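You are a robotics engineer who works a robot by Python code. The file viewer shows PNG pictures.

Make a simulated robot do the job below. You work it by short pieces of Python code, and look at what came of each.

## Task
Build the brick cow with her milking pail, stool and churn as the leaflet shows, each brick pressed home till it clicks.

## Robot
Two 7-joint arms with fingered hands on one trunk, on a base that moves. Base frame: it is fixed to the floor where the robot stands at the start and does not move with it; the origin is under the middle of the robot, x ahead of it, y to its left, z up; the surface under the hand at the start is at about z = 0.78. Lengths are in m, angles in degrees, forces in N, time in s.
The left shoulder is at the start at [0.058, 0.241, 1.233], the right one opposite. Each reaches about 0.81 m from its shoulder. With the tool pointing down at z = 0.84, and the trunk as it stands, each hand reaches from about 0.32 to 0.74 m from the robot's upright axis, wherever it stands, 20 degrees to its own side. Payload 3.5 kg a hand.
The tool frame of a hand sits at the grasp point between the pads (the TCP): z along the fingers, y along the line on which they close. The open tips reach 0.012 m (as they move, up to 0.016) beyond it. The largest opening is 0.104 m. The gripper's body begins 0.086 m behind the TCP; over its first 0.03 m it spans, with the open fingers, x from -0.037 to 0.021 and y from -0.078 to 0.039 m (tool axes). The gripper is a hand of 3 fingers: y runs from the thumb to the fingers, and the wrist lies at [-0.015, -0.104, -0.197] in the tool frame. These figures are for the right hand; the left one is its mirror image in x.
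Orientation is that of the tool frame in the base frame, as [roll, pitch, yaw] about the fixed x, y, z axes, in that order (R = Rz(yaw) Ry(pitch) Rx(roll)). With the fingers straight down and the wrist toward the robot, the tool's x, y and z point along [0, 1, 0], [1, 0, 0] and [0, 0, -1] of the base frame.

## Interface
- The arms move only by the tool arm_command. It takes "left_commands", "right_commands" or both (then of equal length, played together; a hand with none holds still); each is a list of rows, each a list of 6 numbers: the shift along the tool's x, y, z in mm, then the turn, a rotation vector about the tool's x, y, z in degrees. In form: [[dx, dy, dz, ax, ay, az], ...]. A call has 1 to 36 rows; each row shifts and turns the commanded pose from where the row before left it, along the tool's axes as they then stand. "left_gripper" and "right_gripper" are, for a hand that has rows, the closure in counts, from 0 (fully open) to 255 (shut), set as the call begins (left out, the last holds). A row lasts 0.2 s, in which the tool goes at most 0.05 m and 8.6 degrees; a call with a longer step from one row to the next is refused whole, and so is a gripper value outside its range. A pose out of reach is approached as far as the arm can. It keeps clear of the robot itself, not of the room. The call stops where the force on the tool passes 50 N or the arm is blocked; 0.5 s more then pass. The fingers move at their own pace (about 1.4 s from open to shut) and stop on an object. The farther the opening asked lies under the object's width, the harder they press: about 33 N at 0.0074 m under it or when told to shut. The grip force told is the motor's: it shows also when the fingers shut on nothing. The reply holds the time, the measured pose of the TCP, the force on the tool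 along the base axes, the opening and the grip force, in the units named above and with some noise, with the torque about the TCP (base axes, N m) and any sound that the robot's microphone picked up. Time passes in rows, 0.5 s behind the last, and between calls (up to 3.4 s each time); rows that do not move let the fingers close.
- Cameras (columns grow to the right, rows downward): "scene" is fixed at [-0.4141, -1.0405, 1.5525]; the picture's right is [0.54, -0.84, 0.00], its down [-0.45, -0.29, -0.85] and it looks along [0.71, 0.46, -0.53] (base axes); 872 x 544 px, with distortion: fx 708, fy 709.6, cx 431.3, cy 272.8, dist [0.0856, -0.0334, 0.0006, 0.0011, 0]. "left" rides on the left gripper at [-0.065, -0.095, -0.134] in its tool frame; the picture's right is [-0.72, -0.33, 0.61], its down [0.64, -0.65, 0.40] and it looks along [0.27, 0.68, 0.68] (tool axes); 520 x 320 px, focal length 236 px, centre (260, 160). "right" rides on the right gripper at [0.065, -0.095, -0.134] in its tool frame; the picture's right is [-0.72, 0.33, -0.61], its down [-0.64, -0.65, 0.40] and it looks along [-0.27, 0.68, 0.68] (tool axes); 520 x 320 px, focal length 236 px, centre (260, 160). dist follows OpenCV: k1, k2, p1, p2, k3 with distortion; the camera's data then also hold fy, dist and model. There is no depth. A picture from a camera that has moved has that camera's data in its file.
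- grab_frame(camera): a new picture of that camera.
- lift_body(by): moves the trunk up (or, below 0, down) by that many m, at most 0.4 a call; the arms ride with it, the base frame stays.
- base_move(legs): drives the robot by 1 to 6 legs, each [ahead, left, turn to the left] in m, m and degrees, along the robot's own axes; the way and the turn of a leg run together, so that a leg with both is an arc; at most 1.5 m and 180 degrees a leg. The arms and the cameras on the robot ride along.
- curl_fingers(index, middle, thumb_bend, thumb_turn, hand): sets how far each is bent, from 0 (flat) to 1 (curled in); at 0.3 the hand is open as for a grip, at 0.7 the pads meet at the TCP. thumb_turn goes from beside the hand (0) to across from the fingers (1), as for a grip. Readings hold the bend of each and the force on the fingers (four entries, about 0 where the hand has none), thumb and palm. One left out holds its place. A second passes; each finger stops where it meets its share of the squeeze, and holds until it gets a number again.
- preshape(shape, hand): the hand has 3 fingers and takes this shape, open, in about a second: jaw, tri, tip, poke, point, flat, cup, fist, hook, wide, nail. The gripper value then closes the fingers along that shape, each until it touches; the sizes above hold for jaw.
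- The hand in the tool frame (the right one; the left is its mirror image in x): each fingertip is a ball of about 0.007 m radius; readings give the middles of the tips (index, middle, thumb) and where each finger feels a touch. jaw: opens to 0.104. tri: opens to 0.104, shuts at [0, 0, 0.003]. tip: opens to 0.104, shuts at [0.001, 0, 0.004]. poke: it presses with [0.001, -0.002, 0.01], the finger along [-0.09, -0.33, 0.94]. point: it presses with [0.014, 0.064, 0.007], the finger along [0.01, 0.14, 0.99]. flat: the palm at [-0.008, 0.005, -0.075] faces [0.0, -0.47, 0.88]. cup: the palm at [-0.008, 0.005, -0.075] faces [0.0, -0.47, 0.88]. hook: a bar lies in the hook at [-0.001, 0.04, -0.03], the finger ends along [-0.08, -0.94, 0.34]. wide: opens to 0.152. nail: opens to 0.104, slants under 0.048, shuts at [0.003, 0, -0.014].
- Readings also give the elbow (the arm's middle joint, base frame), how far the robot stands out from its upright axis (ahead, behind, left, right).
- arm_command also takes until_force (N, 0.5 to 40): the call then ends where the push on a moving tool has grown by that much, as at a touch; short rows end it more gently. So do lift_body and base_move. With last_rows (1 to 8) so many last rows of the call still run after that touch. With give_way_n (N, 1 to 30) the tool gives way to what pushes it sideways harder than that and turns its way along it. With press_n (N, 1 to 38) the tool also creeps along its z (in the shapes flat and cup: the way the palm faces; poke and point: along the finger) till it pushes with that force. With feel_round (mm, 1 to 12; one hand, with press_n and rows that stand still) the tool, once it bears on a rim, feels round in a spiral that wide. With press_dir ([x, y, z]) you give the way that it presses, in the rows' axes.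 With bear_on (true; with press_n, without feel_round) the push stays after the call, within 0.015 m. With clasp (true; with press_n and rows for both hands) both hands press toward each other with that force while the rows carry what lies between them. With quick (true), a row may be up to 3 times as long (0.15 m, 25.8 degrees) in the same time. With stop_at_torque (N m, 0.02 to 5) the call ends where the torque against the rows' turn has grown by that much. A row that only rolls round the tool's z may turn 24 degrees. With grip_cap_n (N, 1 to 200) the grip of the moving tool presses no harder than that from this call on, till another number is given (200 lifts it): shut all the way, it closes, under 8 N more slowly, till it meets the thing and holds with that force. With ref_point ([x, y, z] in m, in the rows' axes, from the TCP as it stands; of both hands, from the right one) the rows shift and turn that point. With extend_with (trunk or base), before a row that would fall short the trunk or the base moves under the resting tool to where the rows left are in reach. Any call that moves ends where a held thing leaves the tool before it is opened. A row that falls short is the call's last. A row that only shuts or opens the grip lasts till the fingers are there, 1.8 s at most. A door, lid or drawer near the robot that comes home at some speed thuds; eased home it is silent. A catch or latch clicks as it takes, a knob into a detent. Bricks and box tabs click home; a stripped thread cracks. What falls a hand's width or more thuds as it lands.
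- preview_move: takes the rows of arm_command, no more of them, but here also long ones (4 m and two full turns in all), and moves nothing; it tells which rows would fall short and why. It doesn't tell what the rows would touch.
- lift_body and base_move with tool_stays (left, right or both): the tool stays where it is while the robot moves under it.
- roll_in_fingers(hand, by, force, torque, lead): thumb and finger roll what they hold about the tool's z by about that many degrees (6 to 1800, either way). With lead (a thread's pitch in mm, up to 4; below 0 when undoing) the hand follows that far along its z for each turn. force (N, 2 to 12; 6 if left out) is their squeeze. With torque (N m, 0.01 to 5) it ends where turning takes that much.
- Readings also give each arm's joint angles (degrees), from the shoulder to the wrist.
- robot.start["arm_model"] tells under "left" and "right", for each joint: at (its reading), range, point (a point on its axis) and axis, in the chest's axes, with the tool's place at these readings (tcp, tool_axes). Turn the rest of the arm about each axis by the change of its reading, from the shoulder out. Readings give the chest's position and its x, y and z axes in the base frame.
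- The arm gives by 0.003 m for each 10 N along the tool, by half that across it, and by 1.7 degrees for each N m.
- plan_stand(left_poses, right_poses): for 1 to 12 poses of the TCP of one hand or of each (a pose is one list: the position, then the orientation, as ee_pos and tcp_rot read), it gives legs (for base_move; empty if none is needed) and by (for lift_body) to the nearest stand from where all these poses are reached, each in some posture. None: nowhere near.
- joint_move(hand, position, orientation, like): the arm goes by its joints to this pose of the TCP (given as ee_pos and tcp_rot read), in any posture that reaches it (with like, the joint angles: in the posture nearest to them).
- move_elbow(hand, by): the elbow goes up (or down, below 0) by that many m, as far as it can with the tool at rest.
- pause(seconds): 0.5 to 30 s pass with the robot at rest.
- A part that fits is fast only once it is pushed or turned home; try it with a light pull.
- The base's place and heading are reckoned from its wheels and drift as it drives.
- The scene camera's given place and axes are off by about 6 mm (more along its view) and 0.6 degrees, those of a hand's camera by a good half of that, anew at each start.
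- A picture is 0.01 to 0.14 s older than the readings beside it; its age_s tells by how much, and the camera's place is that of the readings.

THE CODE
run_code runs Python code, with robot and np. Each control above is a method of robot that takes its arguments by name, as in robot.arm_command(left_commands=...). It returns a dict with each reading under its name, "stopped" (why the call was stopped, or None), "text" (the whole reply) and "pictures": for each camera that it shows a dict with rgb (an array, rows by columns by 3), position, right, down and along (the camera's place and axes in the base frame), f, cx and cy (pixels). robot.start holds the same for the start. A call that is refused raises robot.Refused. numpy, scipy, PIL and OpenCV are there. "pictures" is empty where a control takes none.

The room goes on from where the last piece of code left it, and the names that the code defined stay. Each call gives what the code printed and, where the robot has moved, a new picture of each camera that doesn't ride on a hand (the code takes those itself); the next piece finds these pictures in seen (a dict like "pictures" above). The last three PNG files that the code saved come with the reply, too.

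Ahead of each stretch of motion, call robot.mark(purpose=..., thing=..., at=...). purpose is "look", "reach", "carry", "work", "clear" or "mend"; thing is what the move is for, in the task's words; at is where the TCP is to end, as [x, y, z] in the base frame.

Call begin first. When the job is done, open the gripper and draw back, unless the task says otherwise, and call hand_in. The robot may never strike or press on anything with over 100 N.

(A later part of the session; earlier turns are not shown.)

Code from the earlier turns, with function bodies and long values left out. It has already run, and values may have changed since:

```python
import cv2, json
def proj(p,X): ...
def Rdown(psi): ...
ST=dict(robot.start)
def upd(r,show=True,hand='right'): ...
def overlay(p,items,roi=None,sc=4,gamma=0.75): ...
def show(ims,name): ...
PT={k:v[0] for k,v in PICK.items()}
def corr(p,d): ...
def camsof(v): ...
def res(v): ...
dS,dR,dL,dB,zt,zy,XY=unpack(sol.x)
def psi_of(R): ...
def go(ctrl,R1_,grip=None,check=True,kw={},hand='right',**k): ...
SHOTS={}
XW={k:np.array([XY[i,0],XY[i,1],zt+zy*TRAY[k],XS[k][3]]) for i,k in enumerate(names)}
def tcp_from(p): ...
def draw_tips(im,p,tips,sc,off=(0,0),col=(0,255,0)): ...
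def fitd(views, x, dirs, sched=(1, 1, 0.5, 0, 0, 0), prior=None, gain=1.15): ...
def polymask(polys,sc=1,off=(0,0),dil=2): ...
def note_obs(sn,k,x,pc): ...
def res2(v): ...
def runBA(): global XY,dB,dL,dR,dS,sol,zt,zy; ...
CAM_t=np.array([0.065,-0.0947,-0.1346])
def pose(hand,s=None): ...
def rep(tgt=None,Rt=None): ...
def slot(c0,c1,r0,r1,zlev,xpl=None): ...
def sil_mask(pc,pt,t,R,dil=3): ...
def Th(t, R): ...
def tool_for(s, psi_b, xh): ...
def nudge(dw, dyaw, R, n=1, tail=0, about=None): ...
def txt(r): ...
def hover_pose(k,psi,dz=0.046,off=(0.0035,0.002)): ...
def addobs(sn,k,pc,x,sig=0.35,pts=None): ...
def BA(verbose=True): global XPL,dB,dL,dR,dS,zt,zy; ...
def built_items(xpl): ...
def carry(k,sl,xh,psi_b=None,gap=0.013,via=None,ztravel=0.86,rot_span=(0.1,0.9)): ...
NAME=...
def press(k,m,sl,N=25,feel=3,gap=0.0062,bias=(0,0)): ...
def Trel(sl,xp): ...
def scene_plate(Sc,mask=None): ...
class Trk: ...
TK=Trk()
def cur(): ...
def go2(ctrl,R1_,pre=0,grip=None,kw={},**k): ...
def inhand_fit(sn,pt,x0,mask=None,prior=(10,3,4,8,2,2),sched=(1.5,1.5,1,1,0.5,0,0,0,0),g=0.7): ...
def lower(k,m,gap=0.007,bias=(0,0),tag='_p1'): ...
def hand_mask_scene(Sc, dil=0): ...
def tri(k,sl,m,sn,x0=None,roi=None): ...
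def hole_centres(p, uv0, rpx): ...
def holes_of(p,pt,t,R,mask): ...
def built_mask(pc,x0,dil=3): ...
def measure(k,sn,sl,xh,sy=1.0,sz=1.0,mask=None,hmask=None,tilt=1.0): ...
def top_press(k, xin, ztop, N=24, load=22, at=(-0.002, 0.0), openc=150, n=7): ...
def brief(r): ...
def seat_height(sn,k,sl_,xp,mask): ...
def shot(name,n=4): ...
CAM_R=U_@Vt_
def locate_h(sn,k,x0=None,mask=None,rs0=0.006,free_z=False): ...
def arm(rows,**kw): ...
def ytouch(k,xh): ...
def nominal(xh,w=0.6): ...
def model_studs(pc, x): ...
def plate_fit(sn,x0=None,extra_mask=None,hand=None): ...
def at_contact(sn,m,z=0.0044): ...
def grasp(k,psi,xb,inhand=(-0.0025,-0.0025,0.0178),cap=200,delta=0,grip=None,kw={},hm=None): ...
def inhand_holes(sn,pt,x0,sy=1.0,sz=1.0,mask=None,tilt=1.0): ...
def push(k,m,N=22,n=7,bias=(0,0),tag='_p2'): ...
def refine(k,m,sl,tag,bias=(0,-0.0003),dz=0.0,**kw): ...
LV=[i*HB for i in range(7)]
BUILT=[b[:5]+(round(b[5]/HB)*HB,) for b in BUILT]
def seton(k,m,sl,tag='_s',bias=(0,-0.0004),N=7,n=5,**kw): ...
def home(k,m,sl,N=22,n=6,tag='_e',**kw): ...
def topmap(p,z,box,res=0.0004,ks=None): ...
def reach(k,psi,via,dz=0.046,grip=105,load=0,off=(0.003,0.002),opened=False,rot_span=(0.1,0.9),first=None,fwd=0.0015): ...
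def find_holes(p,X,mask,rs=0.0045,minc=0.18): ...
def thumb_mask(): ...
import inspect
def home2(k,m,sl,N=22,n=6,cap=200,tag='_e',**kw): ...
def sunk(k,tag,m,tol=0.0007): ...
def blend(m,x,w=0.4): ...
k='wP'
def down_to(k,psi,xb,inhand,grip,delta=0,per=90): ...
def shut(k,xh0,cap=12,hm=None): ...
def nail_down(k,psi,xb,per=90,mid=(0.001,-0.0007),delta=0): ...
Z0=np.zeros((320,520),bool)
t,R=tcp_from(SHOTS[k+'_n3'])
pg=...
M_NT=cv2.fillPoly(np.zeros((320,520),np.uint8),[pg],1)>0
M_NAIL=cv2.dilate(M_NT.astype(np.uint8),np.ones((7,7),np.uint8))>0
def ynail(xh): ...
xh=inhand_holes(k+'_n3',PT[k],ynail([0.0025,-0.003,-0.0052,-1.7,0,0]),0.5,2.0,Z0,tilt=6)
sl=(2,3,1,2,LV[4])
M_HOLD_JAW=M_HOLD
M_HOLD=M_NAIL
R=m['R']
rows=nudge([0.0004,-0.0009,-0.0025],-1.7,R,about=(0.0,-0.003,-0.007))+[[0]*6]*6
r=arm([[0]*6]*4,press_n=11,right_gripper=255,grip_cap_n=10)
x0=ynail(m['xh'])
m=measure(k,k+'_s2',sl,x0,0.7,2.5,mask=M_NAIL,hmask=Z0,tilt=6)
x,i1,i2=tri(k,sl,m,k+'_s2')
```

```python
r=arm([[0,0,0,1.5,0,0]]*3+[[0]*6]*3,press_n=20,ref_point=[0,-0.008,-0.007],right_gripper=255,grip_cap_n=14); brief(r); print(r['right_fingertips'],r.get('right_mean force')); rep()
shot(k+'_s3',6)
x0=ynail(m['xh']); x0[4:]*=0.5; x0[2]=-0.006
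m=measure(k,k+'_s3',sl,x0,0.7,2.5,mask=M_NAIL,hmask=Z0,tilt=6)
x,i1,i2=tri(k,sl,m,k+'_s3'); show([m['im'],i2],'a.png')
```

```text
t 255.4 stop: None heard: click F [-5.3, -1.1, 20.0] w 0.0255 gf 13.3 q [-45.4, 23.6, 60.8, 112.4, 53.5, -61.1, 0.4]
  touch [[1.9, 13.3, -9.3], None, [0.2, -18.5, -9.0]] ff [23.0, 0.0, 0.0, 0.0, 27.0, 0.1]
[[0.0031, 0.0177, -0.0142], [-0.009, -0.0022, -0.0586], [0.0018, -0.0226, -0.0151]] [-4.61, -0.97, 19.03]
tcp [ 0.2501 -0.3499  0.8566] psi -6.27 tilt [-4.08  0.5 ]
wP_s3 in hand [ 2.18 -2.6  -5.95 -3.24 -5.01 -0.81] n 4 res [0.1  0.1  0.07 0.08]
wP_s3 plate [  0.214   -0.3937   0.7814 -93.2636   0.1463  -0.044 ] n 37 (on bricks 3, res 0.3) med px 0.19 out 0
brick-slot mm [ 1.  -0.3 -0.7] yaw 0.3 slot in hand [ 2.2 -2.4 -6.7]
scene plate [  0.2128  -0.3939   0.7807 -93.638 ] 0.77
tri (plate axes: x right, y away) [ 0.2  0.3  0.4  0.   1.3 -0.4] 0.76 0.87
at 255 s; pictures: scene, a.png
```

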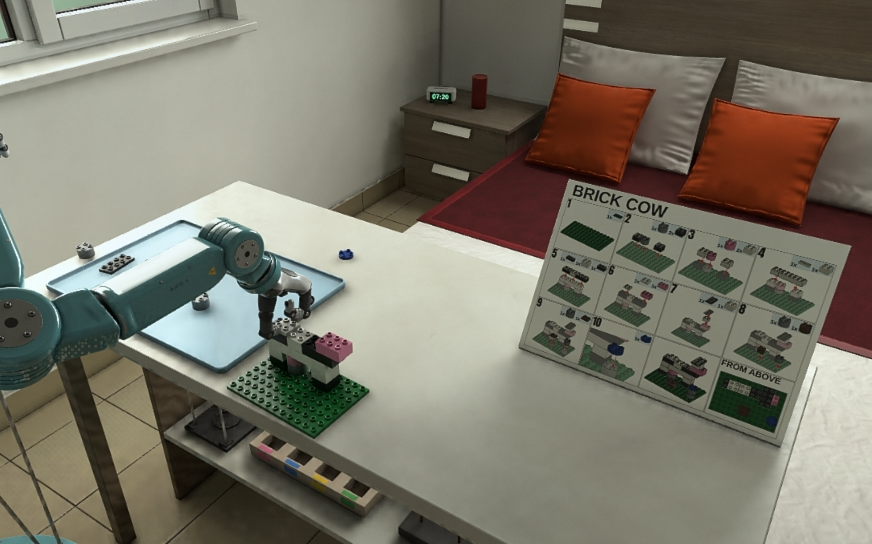

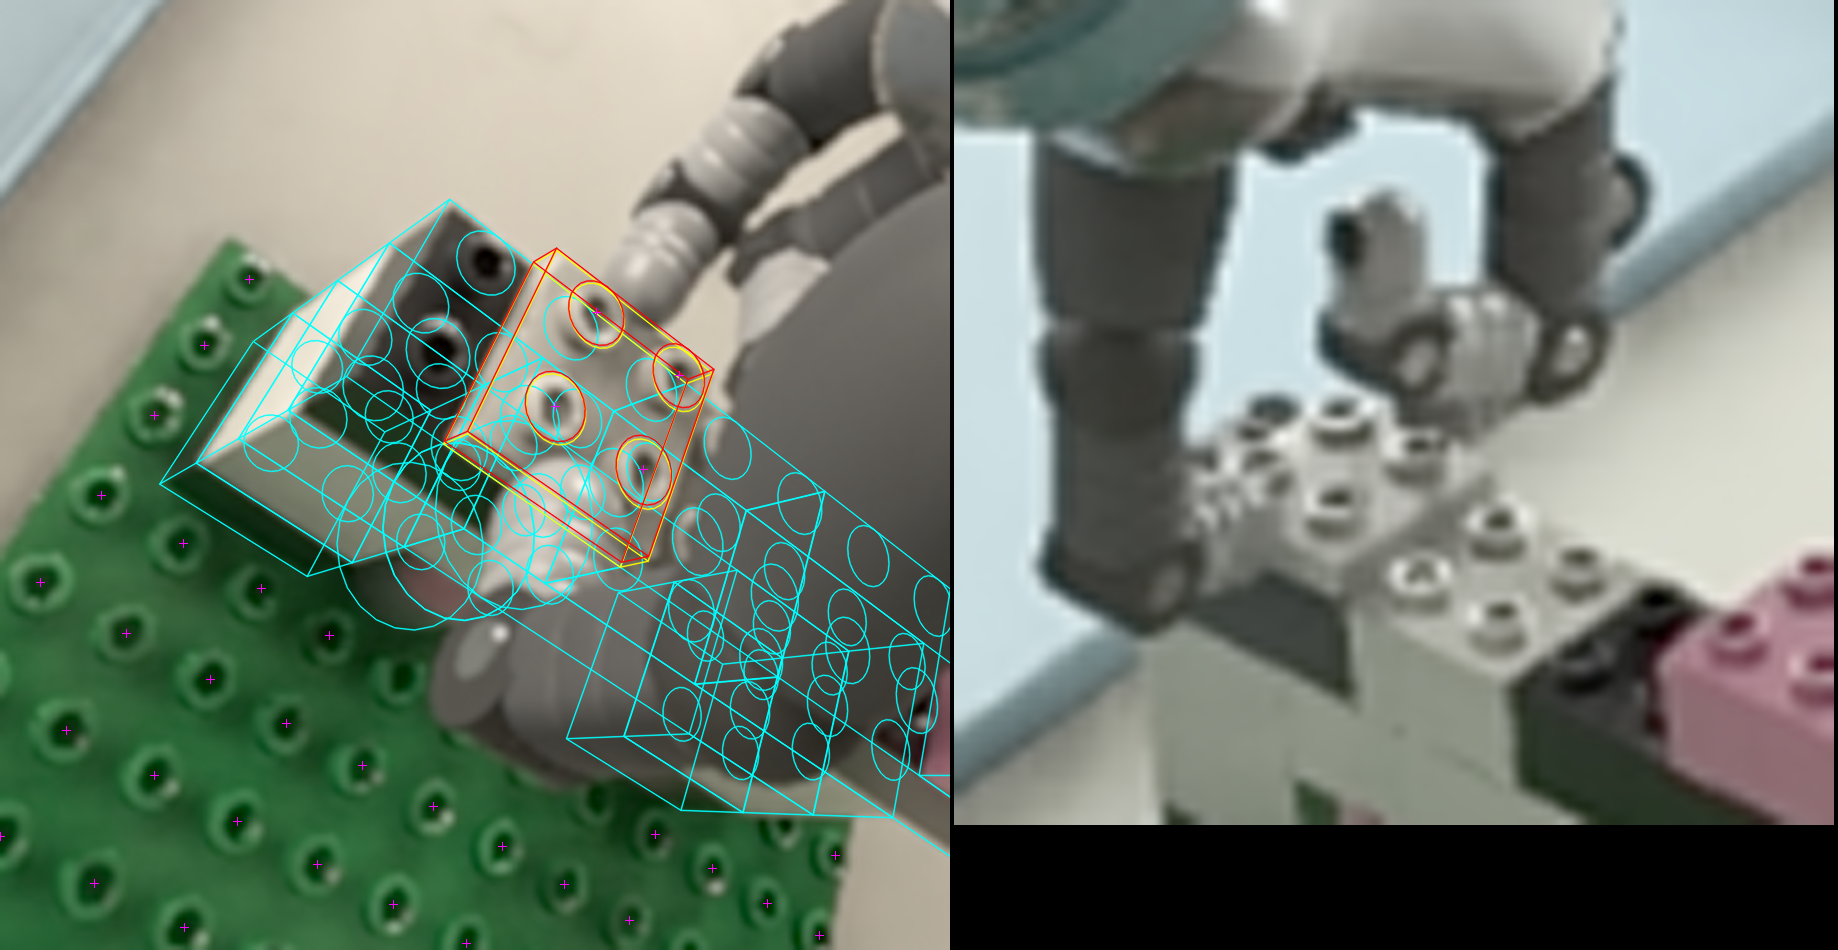

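```python
BUILT.append((k,)+sl); XPL=np.array([0.2134,-0.3935,0.7807,-93.25]); M_HOLD=M_HOLD_JAW
def release(load,grip,fwd=0.0012):
    t,R=cur(); u=0.00058*load; f=fwd*load/22
    robot.mark(purpose='clear',thing=NAME[BUILT[-1][0]],at=[float(t[0]),float(t[1]),float(t[2]+0.03)])
    r=arm(nudge([f*0.6,0,0.45*u],0,R)+nudge([f*0.4,0,0.45*u],0,R)+nudge([0,0,0.1*u+0.005],0,R),right_gripper=grip); brief(r); return r
def travel(k,psi,via,dz=0.046,off=(0.003,0.002),grip=None,first=0.04,rot_span=(0.1,0.9),shape=None,mask=None,kw={},loc=True):
    tgt,Rg=hover_pose(k,psi,dz,off)
    robot.mark(purpose='reach',thing=NAME[k],at=[float(tgt[0]),float(tgt[1]),float(tgt[2]-dz)])
    t,R=cur()
    r=go2([(t[0],t[1],t[2]+first)]+list(via)+[(tgt[0],tgt[1],tgt[2]+0.025),tgt],Rg,grip=grip,tail=0 if shape else 1,rot_span=rot_span,kw=kw); brief(r)
    if shape: r=upd(robot.preshape(shape=shape,hand='right'),show=False); TK.add(); brief(r)
    rep(tgt,Rg); shot(k+'_h',5)
    if not loc: return
    x=locate_h(k+'_h',k,mask=mask); locate_h(k+'_h',k,mask=mask,free_z=True)
    show(overlay(corr(SHOTS[k+'_h'],dR),[(PT[k],x)],(80,60,380,320),4),'a.png'); return x
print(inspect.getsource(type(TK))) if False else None
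k='wLeft'; XW[k]=np.array([0.3197,0.0913,0.7856,5.2])
release(20,146)
xb=travel(k,5,[(0.272,-0.27,0.91),(0.312,0.02,0.895)],first=0.03,shape='jaw')
```

```text
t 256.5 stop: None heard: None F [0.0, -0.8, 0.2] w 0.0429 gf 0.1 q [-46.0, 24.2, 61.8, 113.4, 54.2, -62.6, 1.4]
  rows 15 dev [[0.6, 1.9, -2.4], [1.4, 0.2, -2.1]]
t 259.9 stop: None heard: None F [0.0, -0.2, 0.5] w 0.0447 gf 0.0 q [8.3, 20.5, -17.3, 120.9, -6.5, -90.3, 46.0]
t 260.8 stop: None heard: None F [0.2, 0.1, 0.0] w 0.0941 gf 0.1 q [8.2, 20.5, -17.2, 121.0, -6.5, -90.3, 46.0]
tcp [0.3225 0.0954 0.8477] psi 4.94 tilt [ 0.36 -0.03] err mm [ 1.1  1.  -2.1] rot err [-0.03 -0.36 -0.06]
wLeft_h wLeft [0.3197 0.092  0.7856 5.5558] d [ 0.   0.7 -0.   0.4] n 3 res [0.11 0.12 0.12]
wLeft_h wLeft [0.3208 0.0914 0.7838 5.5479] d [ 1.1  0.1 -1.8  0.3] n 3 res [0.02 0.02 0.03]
at 261 s; pictures: scene, a.png
```

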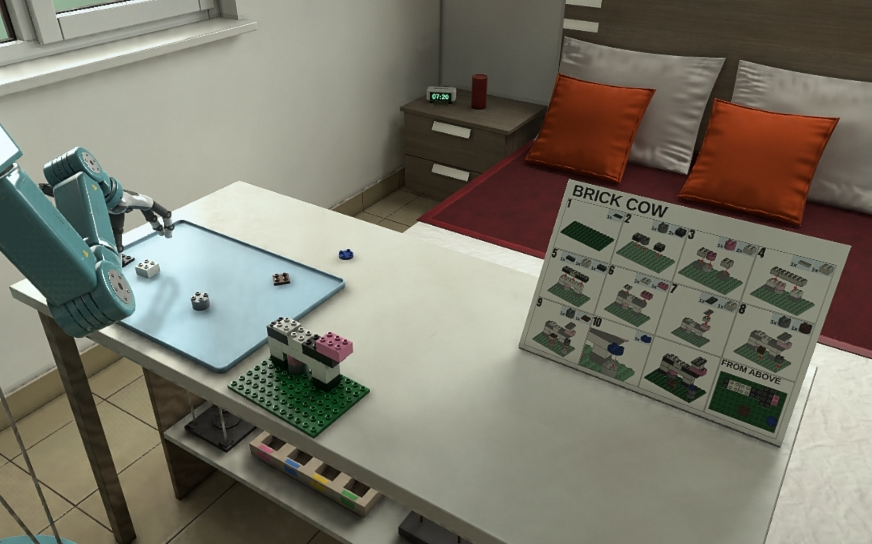

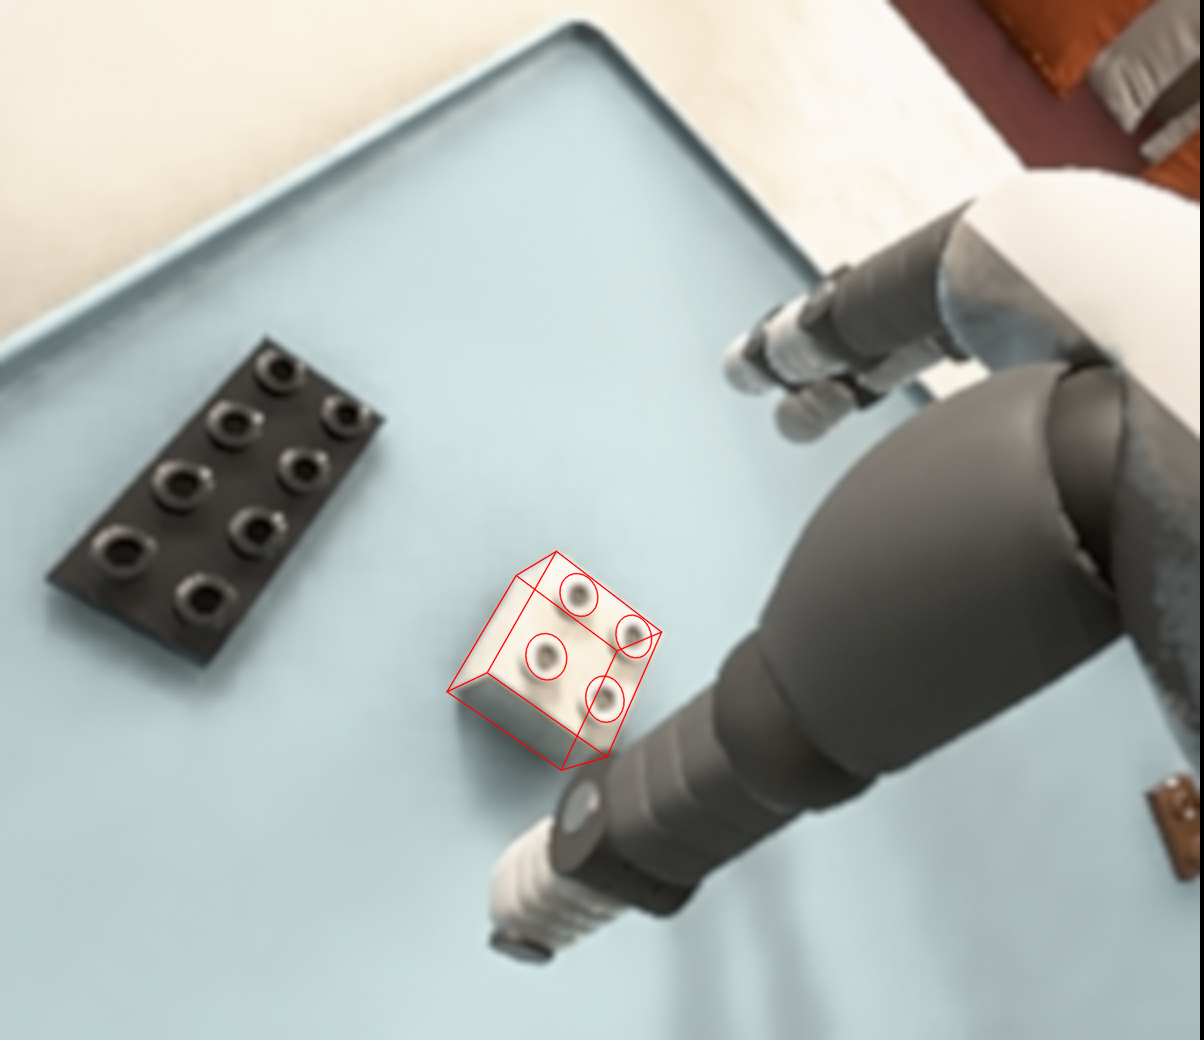

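```python
XW['blkP']=locate_h(k+'_h','blkP',mask=Z0)
xb=np.array([0.320,0.0918,0.7856,5.5])
xh=grasp(k,5,xb,inhand=(-0.002,-0.0008,0.0178),cap=17,grip=135)
sl=(8,9,1,2,LV[5])
if inhand_holes.ok:
    carry(k,sl,nominal(xh,0.2)+[0,0.0005,0,0,0,0],gap=0.014,via=[(0.318,0.02,0.89),(0.262,-0.365,0.947)])
    m=measure(k,k+'_p0',sl,ytouch(k,xh),0.7,0.7,hmask=thumb_mask()); x,i1,i2=tri(k,sl,m,k+'_p0'); show([m['im'],i1],'a.png')
else: show(grasp.im,'a.png')
```

```text
wLeft_h blkP [0.3046 0.1667 0.7856 8.8699] d [ 0.7 -0.1 -0.   0.1] n 8 res [0.11 0.21 0.06 0.14 0.12 0.02 0.25 0.16]
  rows 5 dev [[-1.5, -2.3, 0.8], [-0.9, -1.9, 1.0]]
t 262.5 stop: None heard: None F [-0.4, 0.1, 0.0] w 0.0504 gf 0.2 q [4.9, 20.3, -17.9, 115.1, -8.1, -81.9, 47.6]
tcp [0.3201 0.0931 0.8038] psi 5.45 tilt [-0.01 -0.13] err mm [-0.5 -0.8  0.4] rot err [-0.13  0.01 -0.05]
t 263.8 stop: None heard: None F [-0.7, -0.4, 1.3] w 0.0286 gf 17.0 q [4.9, 20.3, -17.9, 115.1, -8.1, -81.9, 47.6]
  touch [[6.5, 14.5, 4.2], [-11.3, 13.9, 3.9], [0.1, -18.8, 3.3]] ff [5.0, 2.0, 0.1, 0.0, 7.1, 0.1]
  expected in-hand y,z -2.7 18.4 dev [[-1.0, -1.4, 0.8], [-0.4, -1.1, 0.9]]
wLeft_g1 in hand [-0.77 -2.37 18.3  -0.95  0.13  0.44] n 3 res [0.16 0.14 0.06]
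  rows 18 dev [[2.3, 0.6, -1.2], [3.1, -1.5, 0.0]]
t 267.7 stop: None heard: None F [0.8, 0.2, 0.4] w 0.0256 gf 17.1 q [-48.0, 27.8, 76.7, 98.6, 71.6, -64.3, -19.9]
  touch [[6.9, 14.1, 4.0], [-11.2, 14.7, 3.8], [0.5, -16.5, 3.1]] ff [10.3, 4.7, 0.0, 0.1, 15.0, 0.1]
tcp [ 0.2473 -0.443   0.9137] psi -4.07 tilt [-0.11  0.38] err mm [ 2.7 -0.4 -0.6] rot err [0.38 0.11 0.24]
wLeft_p0 in hand [-0.31 -2.19 18.57 -1.53  0.45  0.07] n 3 res [0.08 0.16 0.16]
wLeft_p0 plate [  0.2157  -0.3938   0.7806 -93.786    0.0804  -0.0157] n 65 (on bricks 14, res 0.17) med px 0.17 out 0
brick-slot mm [ 0.6  0.8 13.2] yaw 1.2 slot in hand [-1.2 -2.8 31.8]
scene plate [  0.2138  -0.3942   0.7807 -94.094 ] 0.77
tri (plate axes: x right, y away) [ 0.1  0.7 13.1  1.6 -0.7  0.7] 0.67 0.86
at 268 s; pictures: scene, a.png
```

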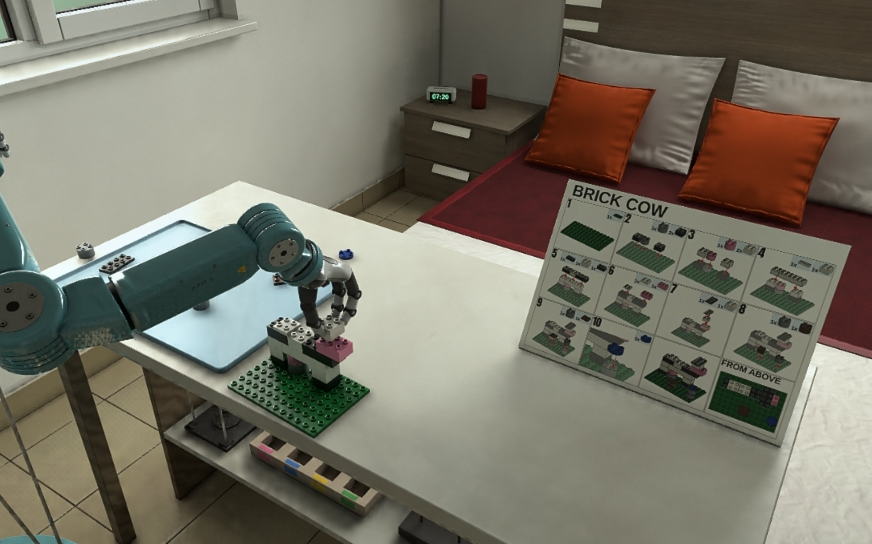

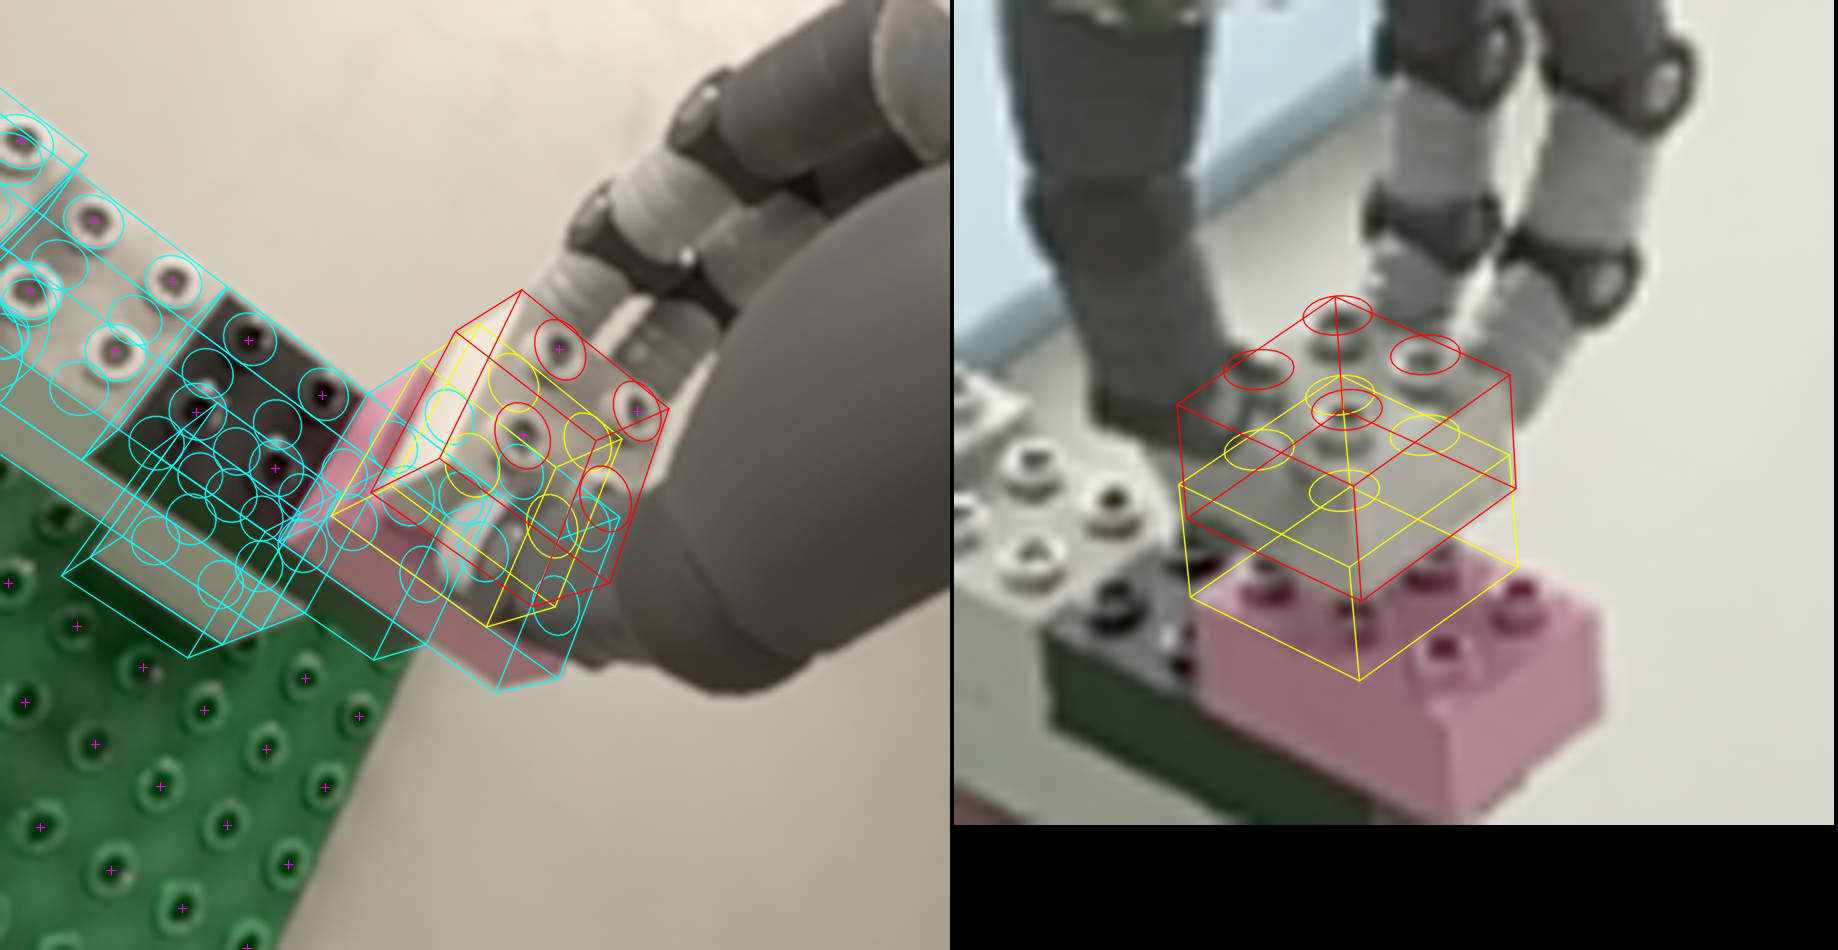

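```python
XPL=np.array([0.215,-0.3938,0.7807,-93.8])
def finish(k,m,x,sl,N=21,cap=18,n=6,gap=0.0078,hm=thumb_mask,tol=0.0007):
    blend(m,x)
    lower(k,m,gap=gap,bias=(0,-0.0007))
    m=measure(k,k+'_p1',sl,ytouch(k,m['xh']),0.7,0.7,hmask=hm())
    x,i1,i2=tri(k,sl,m,k+'_p1')
    if blend(m,x):
        m=seton(k,m,sl,tag='_s1',n=5,hmask=hm())
        if sunk(k,'_s1',m,tol):
            m2=home2(k,m,sl,N,n=n,cap=cap,hmask=hm()); show([m['im'],m2['im']],'a.png'); return m2
        show(m['im'],'a.png')
    else: show([m['im'],i1],'a.png')
    return m
m=finish(k,m,x,sl)
```

```text
tri world [ 0.7 -0.1 13.1]
t 268.5 stop: None heard: None F [1.5, -0.3, -0.1] w 0.0257 gf 16.9 q [-47.5, 27.1, 76.1, 99.0, 70.1, -63.4, -18.7]
  touch [[7.1, 14.6, 3.9], [-10.4, 14.1, 3.7], [1.3, -16.6, 3.2]] ff [10.8, 4.7, 0.0, 0.1, 15.4, 0.0]
  dev [[-0.3, 1.1, -1.7], [-1.5, -1.2, -0.5]]
wLeft_p1 in hand [-0.12 -1.99 18.68 -1.22  0.26 -0.05] n 3 res [0.03 0.12 0.1 ]
wLeft_p1 plate [  0.215   -0.393    0.7803 -93.8034   0.0094   0.1196] n 63 (on bricks 14, res 0.15) med px 0.19 out 1
brick-slot mm [-0.3 -0.1  7.6] yaw -0.4 slot in hand [-0.1 -1.7 26.2]
scene plate [  0.2139  -0.3941   0.7807 -94.0813] 0.77
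tri (plate axes: x right, y away) [ 1.1 -0.1  7.5 -0.2 -0.1  0. ] 0.81 0.86
  tri world [-0.2 -1.1  7.5]
t 269.7 stop: None heard: None F [0.4, -0.4, 6.2] w 0.0257 gf 16.7 q [-47.1, 26.8, 75.5, 98.4, 70.3, -62.6, -20.0]
  touch [[7.1, 14.1, 3.6], [-10.5, 14.1, 4.8], [0.1, -16.5, 3.0]] ff [10.8, 5.2, 0.0, 0.1, 16.4, 0.1]
wLeft_s1 in hand [-0.45 -1.55 18.59 -1.47 -0.23 -0.02] n 3 res [0.07 0.11 0.09]
wLeft_s1 plate [  0.2153  -0.3935   0.7804 -93.9063   0.1146   0.0101] n 62 (on bricks 14, res 0.17) med px 0.16 out 2
brick-slot mm [0.5 0.6 3.2] yaw 0.5 slot in hand [-1.1 -2.  21.8]
  if on stud tops: [-0.  1.  4.]  if sunk to 2.3: [1.1 0.1 2.3]
  best fit: offset 0.77 at height 3.3
at 270 s; pictures: scene, a.png
```

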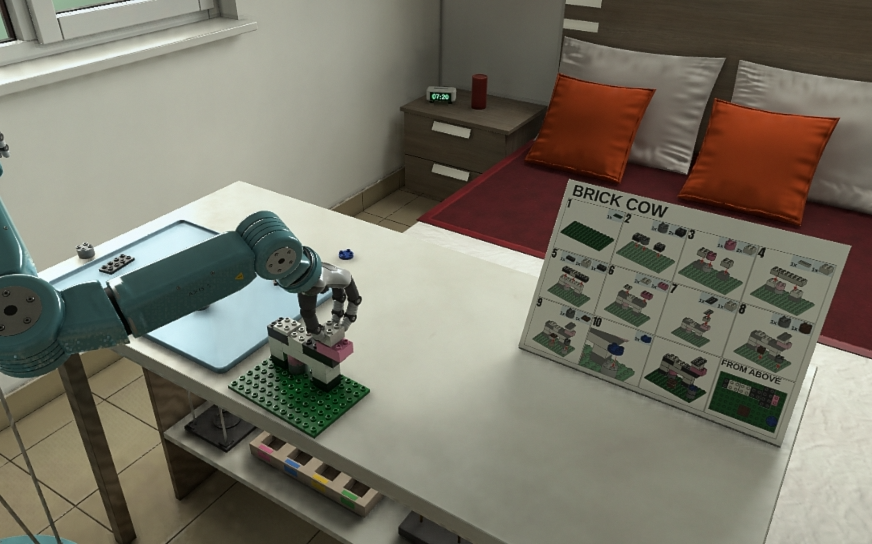

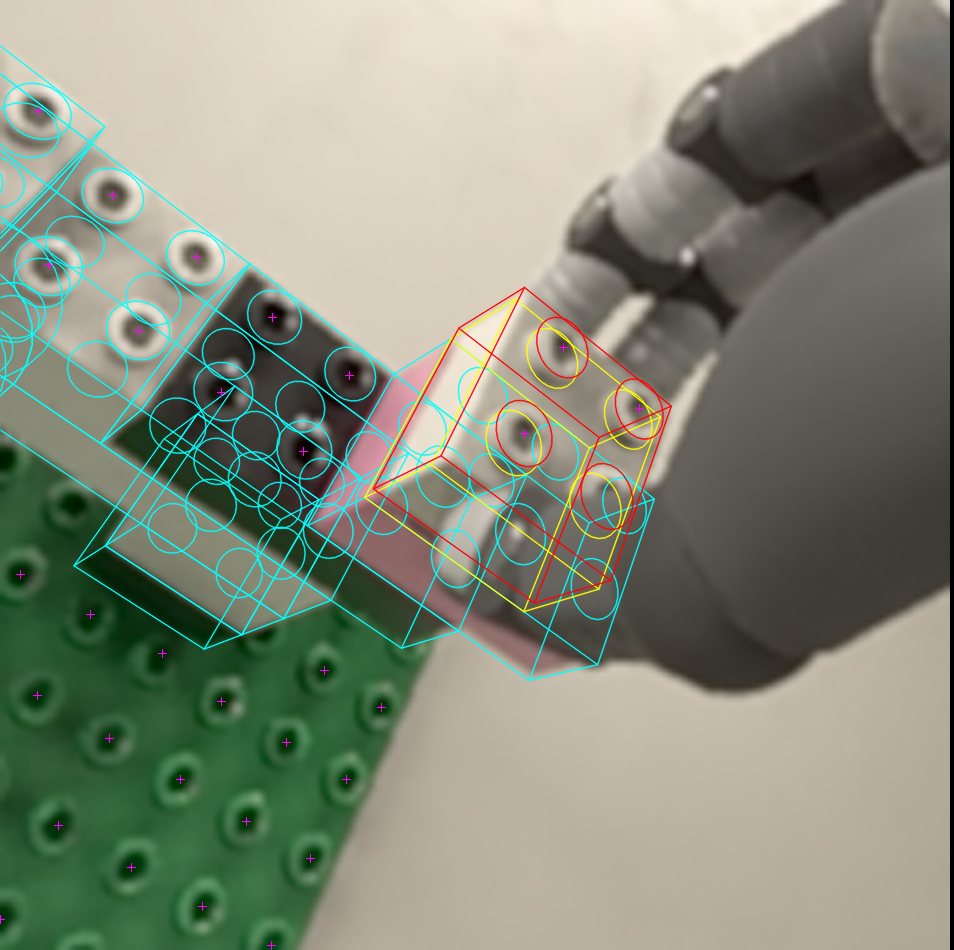

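```python
m2=home2(k,m,sl,21,n=6,cap=18,hmask=thumb_mask()); show(m2['im'],'a.png')
```

```text
t 271.1 stop: None heard: click F [-3.2, -0.3, 21.5] w 0.0264 gf 18.1 q [-46.5, 26.8, 74.7, 97.6, 70.0, -61.8, -20.6]
  touch [[6.1, 11.8, 3.1], [-11.1, 14.4, 3.6], [0.0, -18.7, 3.5]] ff [11.6, 5.4, 0.0, 0.0, 20.5, 0.0]
  meanF [-2.16, 0.38, 15.46]
wLeft_e in hand [-1.4  -1.39 18.34 -2.01 -0.08  0.3 ] n 3 res [0.2  0.58 0.15]
wLeft_e plate [  0.2142  -0.394    0.7801 -93.8758  -0.0558   0.0426] n 62 (on bricks 14, res 0.21) med px 0.2 out 1
brick-slot mm [ 1.2 -0.4 -1.2] yaw 1.0 slot in hand [-1.  -2.6 17.1]
  on the ray at height 0: [ 0.4  0.3 -0. ]
at 271 s; pictures: scene, a.png
```

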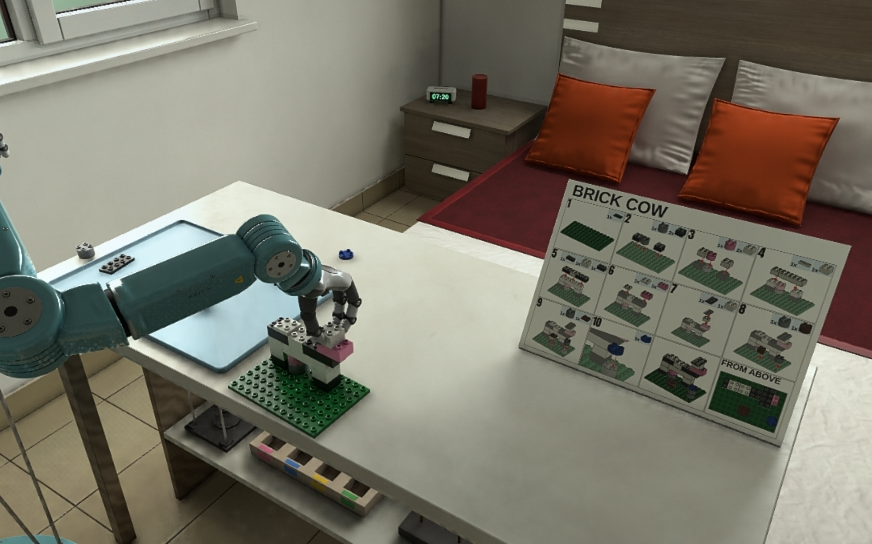

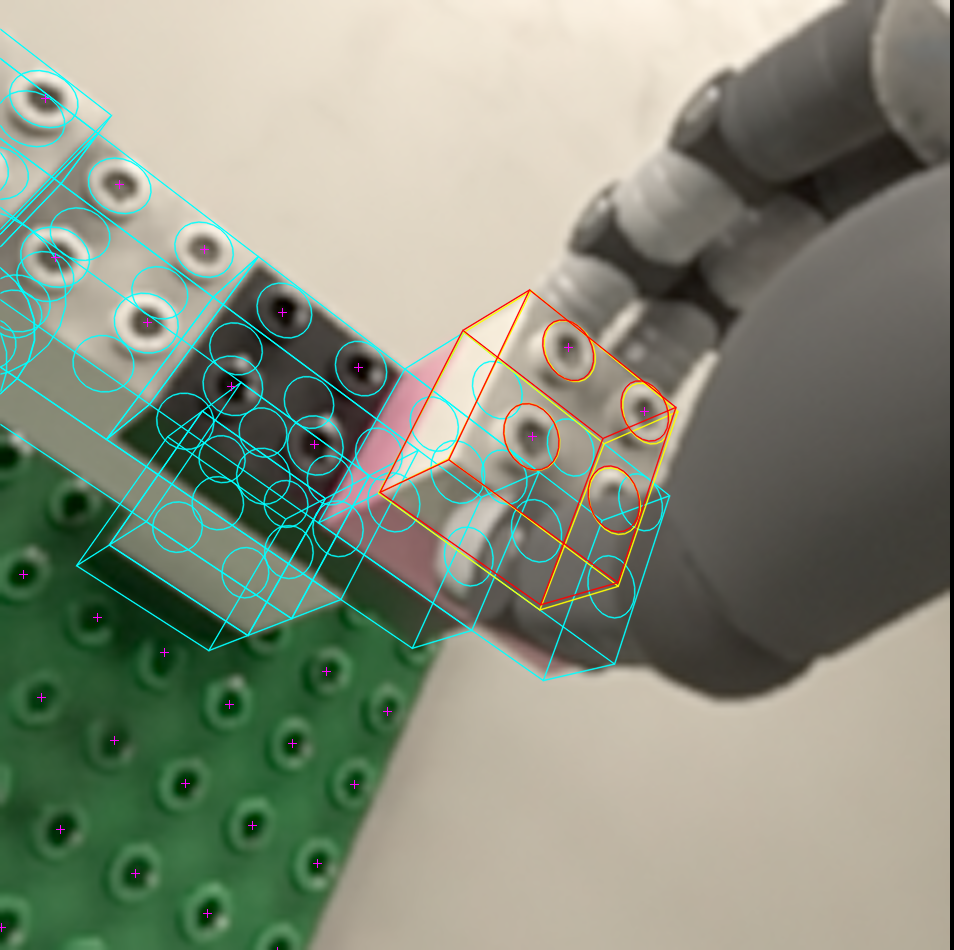

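```python
BUILT.append((k,)+sl); XPL=np.array([0.2144,-0.3938,0.7807,-93.85])
def bp(u,v,xpl):
    d=CAM_R[0]*(u-260)/236.3+CAM_R[1]*(v-160)/236.3+CAM_R[2]; s=(xpl-CAM_t[0])/d[0]; return ((CAM_t+s*d)*1000).round(1)
f=lambda a,b:(140+a/5,100+b/5)
print('index tip',bp(*f(675,352),0.001),'dip',bp(*f(745,275),0.002),'pip',bp(*f(835,165),0.004))
print('thumb tip',bp(*f(555,655),0.001),'ip disc',bp(*f(468,800),0.011))
q=dict(position=CAM_t,right=CAM_R[0],down=CAM_R[1],along=CAM_R[2],f=236.3,cx=260.,cy=160.)
print((proj(q,np.array([[0.001,0.0278,-0.0144],[0.001,-0.029,-0.015]]))-[140,100])*5)
```

```text
index tip [  1.   32.3 -11.6] dip [  2.   41.5 -25.3] pip [  4.   54.7 -42.4]
thumb tip [  1.  -24.2 -13.2] ip disc [ 11.  -50.8 -26.8]
[[678.677  365.1462]
 [549.789  685.9523]]
at 271 s; pictures: none, as the robot has not moved
```

```python
def release_up(load,grip,up=0.034,lean=(0,0),fwd=0.001):
    t,R=cur(); u=0.00058*load; f=fwd*load/22
    robot.mark(purpose='clear',thing=NAME[BUILT[-1][0]],at=[float(t[0]),float(t[1]),float(t[2]+up)])
    rows=nudge([f*0.6,0,0.45*u],0,R)+nudge([f*0.4,0,0.45*u],0,R)+nudge([0,0,0.1*u+0.2*up],0,R)+nudge([0,0,0.45*up],0,R)+nudge([lean[0],lean[1],0.35*up],0,R)
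    r=arm(rows,right_gripper=grip); brief(r); return r
release_up(21,105,up=0.04)
k='blkP'
robot.mark(purpose='reach',thing=NAME[k],at=[0.3046,0.1667,0.779])
r=upd(robot.preshape(shape='nail',hand='right'),show=False); TK.add(); brief(r)
pgo=np.int32([(236,222),(248,218),(262,222),(266,238),(277,235),(285,197),(279,195),(277,180),(267,176),(265,168),(274,152),(290,132),(315,110),(335,100),(400,115),(520,155),(520,320),(443,320),(375,262),(340,250),(312,274),(298,283),(250,289),(224,272),(225,252),(235,244)])
M_NO=cv2.dilate(cv2.fillPoly(np.zeros((320,520),np.uint8),[pgo],1),np.ones((3,3),np.uint8))>0
xb=travel(k,98.9,[(0.268,-0.33,0.955),(0.297,0.1,0.875)],dz=0.016,off=(-0.001,0.0005),grip=157,first=0.008,mask=M_NO)
print(ST['right_fingertips'])
pc=corr(SHOTS[k+'_h'],dR); show(topmap(pc,0.7935,(0.25,0.36,0.11,0.25),res=0.00016),'b.png')
```

```text
t 272.6 stop: None heard: None F [-0.7, -0.5, -0.5] w 0.0593 gf 0.1 q [-49.8, 28.8, 80.1, 100.8, 72.2, -66.8, -16.8]
t 273.5 stop: None heard: None F [-0.4, 0.4, 0.4] w 0.0962 gf 0.1 q [-49.9, 28.8, 80.1, 100.8, 72.2, -66.8, -16.8]
  rows 22 dev [[-0.7, -0.1, -0.1], [-0.9, 0.8, 0.7]]
t 279.3 stop: None heard: None F [1.5, 0.9, 0.2] w 0.0411 gf 0.1 q [27.4, 33.1, -28.2, 93.6, 64.6, -70.8, -45.7]
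tcp [0.3048 0.1677 0.8201] psi 98.69 tilt [-0.09 -0.06] err mm [-0.7  0.3  0.3] rot err [-0.06  0.09 -0.21]
blkP_h blkP [0.3044 0.1652 0.7856 9.3025] d [-0.2 -1.5 -0.   0.4] n 5 res [0.22 0.43 0.49 0.46 0.1 ]
blkP_h blkP [0.3073 0.1718 0.7721 6.0239] d [  2.7   5.1 -13.5  -2.8] n 4 res [0.26 1.36 1.06 2.33]
[[0.0007, 0.0272, -0.014], [-0.0089, -0.0037, -0.0471], [0.001, -0.0275, -0.0147]]
at 279 s; pictures: scene, a.png, b.png
```

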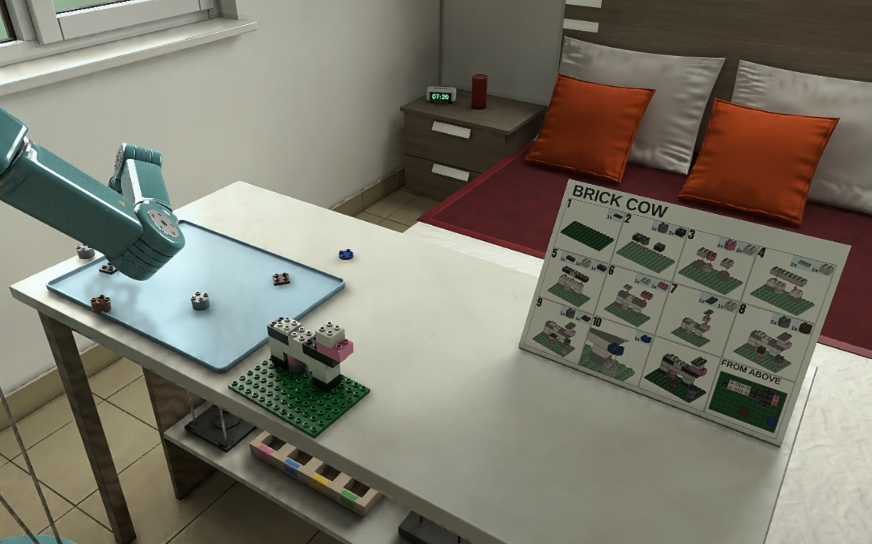

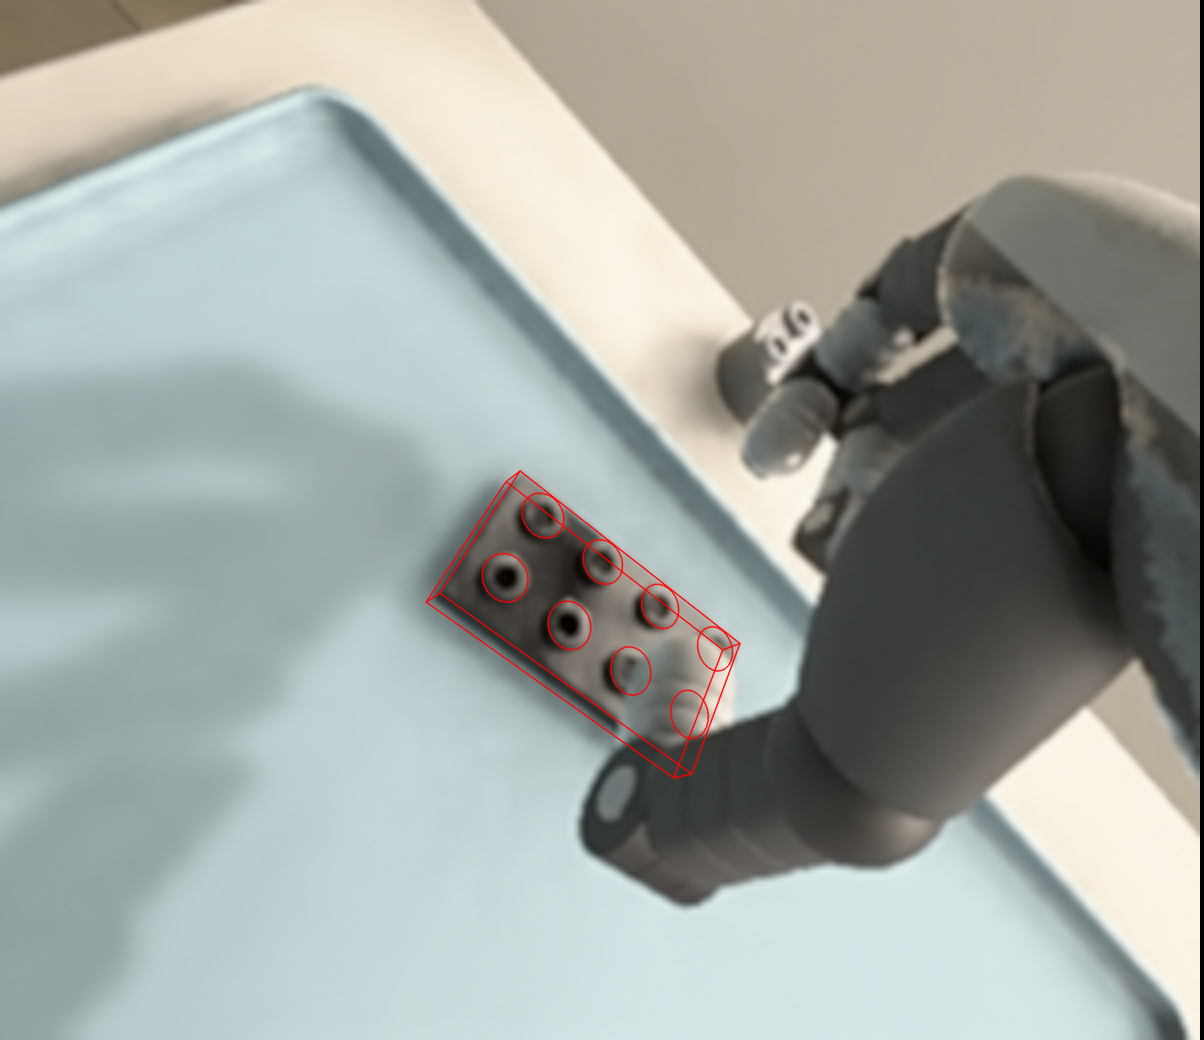

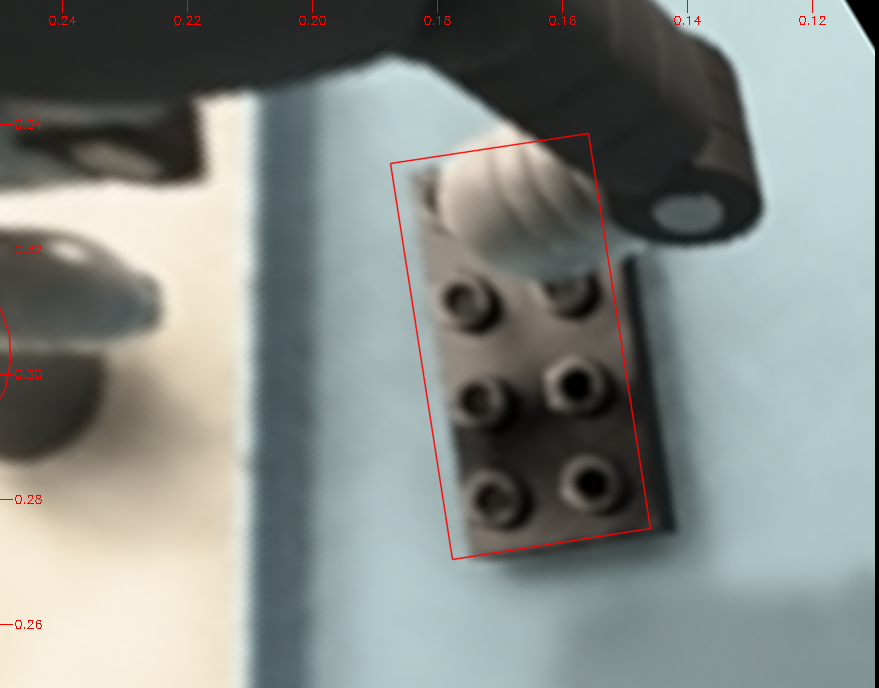

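```python
def nail_pick(k,psi,xb,per=90,mid=(0.001,0.0),delta=0,cap=5.5,zc=0.0074):
    t,R=cur(); psi=xb[3]+per*np.round((psi-xb[3])/per)+delta; Rg=Rdown(psi)
    tg=xb[:3]-Rg@np.array([mid[0],mid[1],-zc])
    r=go2([(tg[0],tg[1],tg[2]+0.55*(t[2]-tg[2])),(tg[0],tg[1],tg[2]+0.008),tg],Rg,vmax=0.014,rot_span=(0,0.5)); brief(r); rep(tg,Rg)
    ff=r['right_finger forces']
    if ff[0]+ff[4]<1.5: r=arm([[0]*6]*3,press_n=3); brief(r); rep()
    tc=r.get('right_touch'); t,R=cur()
    if not tc or abs(t[2]-tg[2])>0.0025 or any(a is not None and a[2]<-0.0095 for a in tc):
        shot(k+'_n1',4); show(overlay(corr(SHOTS[k+'_n1'],dR),[(PT[k],xb)],(140,100,360,310),5,gamma=0.9),'a.png'); raise RuntimeError('check')
    r=arm([[0]*6]*5,press_n=3,right_gripper=255,grip_cap_n=cap); brief(r); rep(); print('  tips',r['right_fingertips'])
    shot(k+'_n2',5); return r
xb=np.array([0.3045,0.1657,0.7856,9.1])
r=nail_pick(k,99,xb)
xh=inhand_holes(k+'_n2',PT[k],ynail([0.001,-0.004,-0.007,0,0,0]),1.0,0.5,M_NT,tilt=1)
t,R=tcp_from(SHOTS[k+'_n2']); show(overlay(corr(SHOTS[k+'_n2'],dR),[(PT[k],Th(t,R)(xh))],(140,100,360,310),5,gamma=0.9),'a.png')
```

```text
rows 6 dev [[-0.3, 0.0, 2.3], [0.8, 2.2, 3.9]]
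t 280.8 stop: None heard: None F [-0.8, -0.2, 3.3] w 0.0414 gf 0.2 q [26.0, 31.1, -29.2, 86.7, 65.0, -66.1, -52.3]
  touch [[0.0, 42.4, -12.9], None, None] ff [4.3, 0.0, 0.1, 0.1, 0.0, 0.1]
tcp [0.3058 0.167  0.7813] psi 99.21 tilt [-0.06  0.35] err mm [0.3 1.1 3.1] rot err [0.35 0.06 0.11]
Traceback (most recent call last):
  File "code132", line 13, in <module>
    r=nail_pick(k,99,xb)
  File "code132", line 9, in nail_pick
    shot(k+'_n1',4); show(overlay(corr(SHOTS[k+'_n1'],dR),[(PT[k],xb)],(140,100,360,310),5,gamma=0.9),'a.png'); raise RuntimeError('check')
                                                                                                                ^^^^^^^^^^^^^^^^^^^^^^^^^^^
RuntimeError: check
at 281 s; pictures: scene, a.png
```

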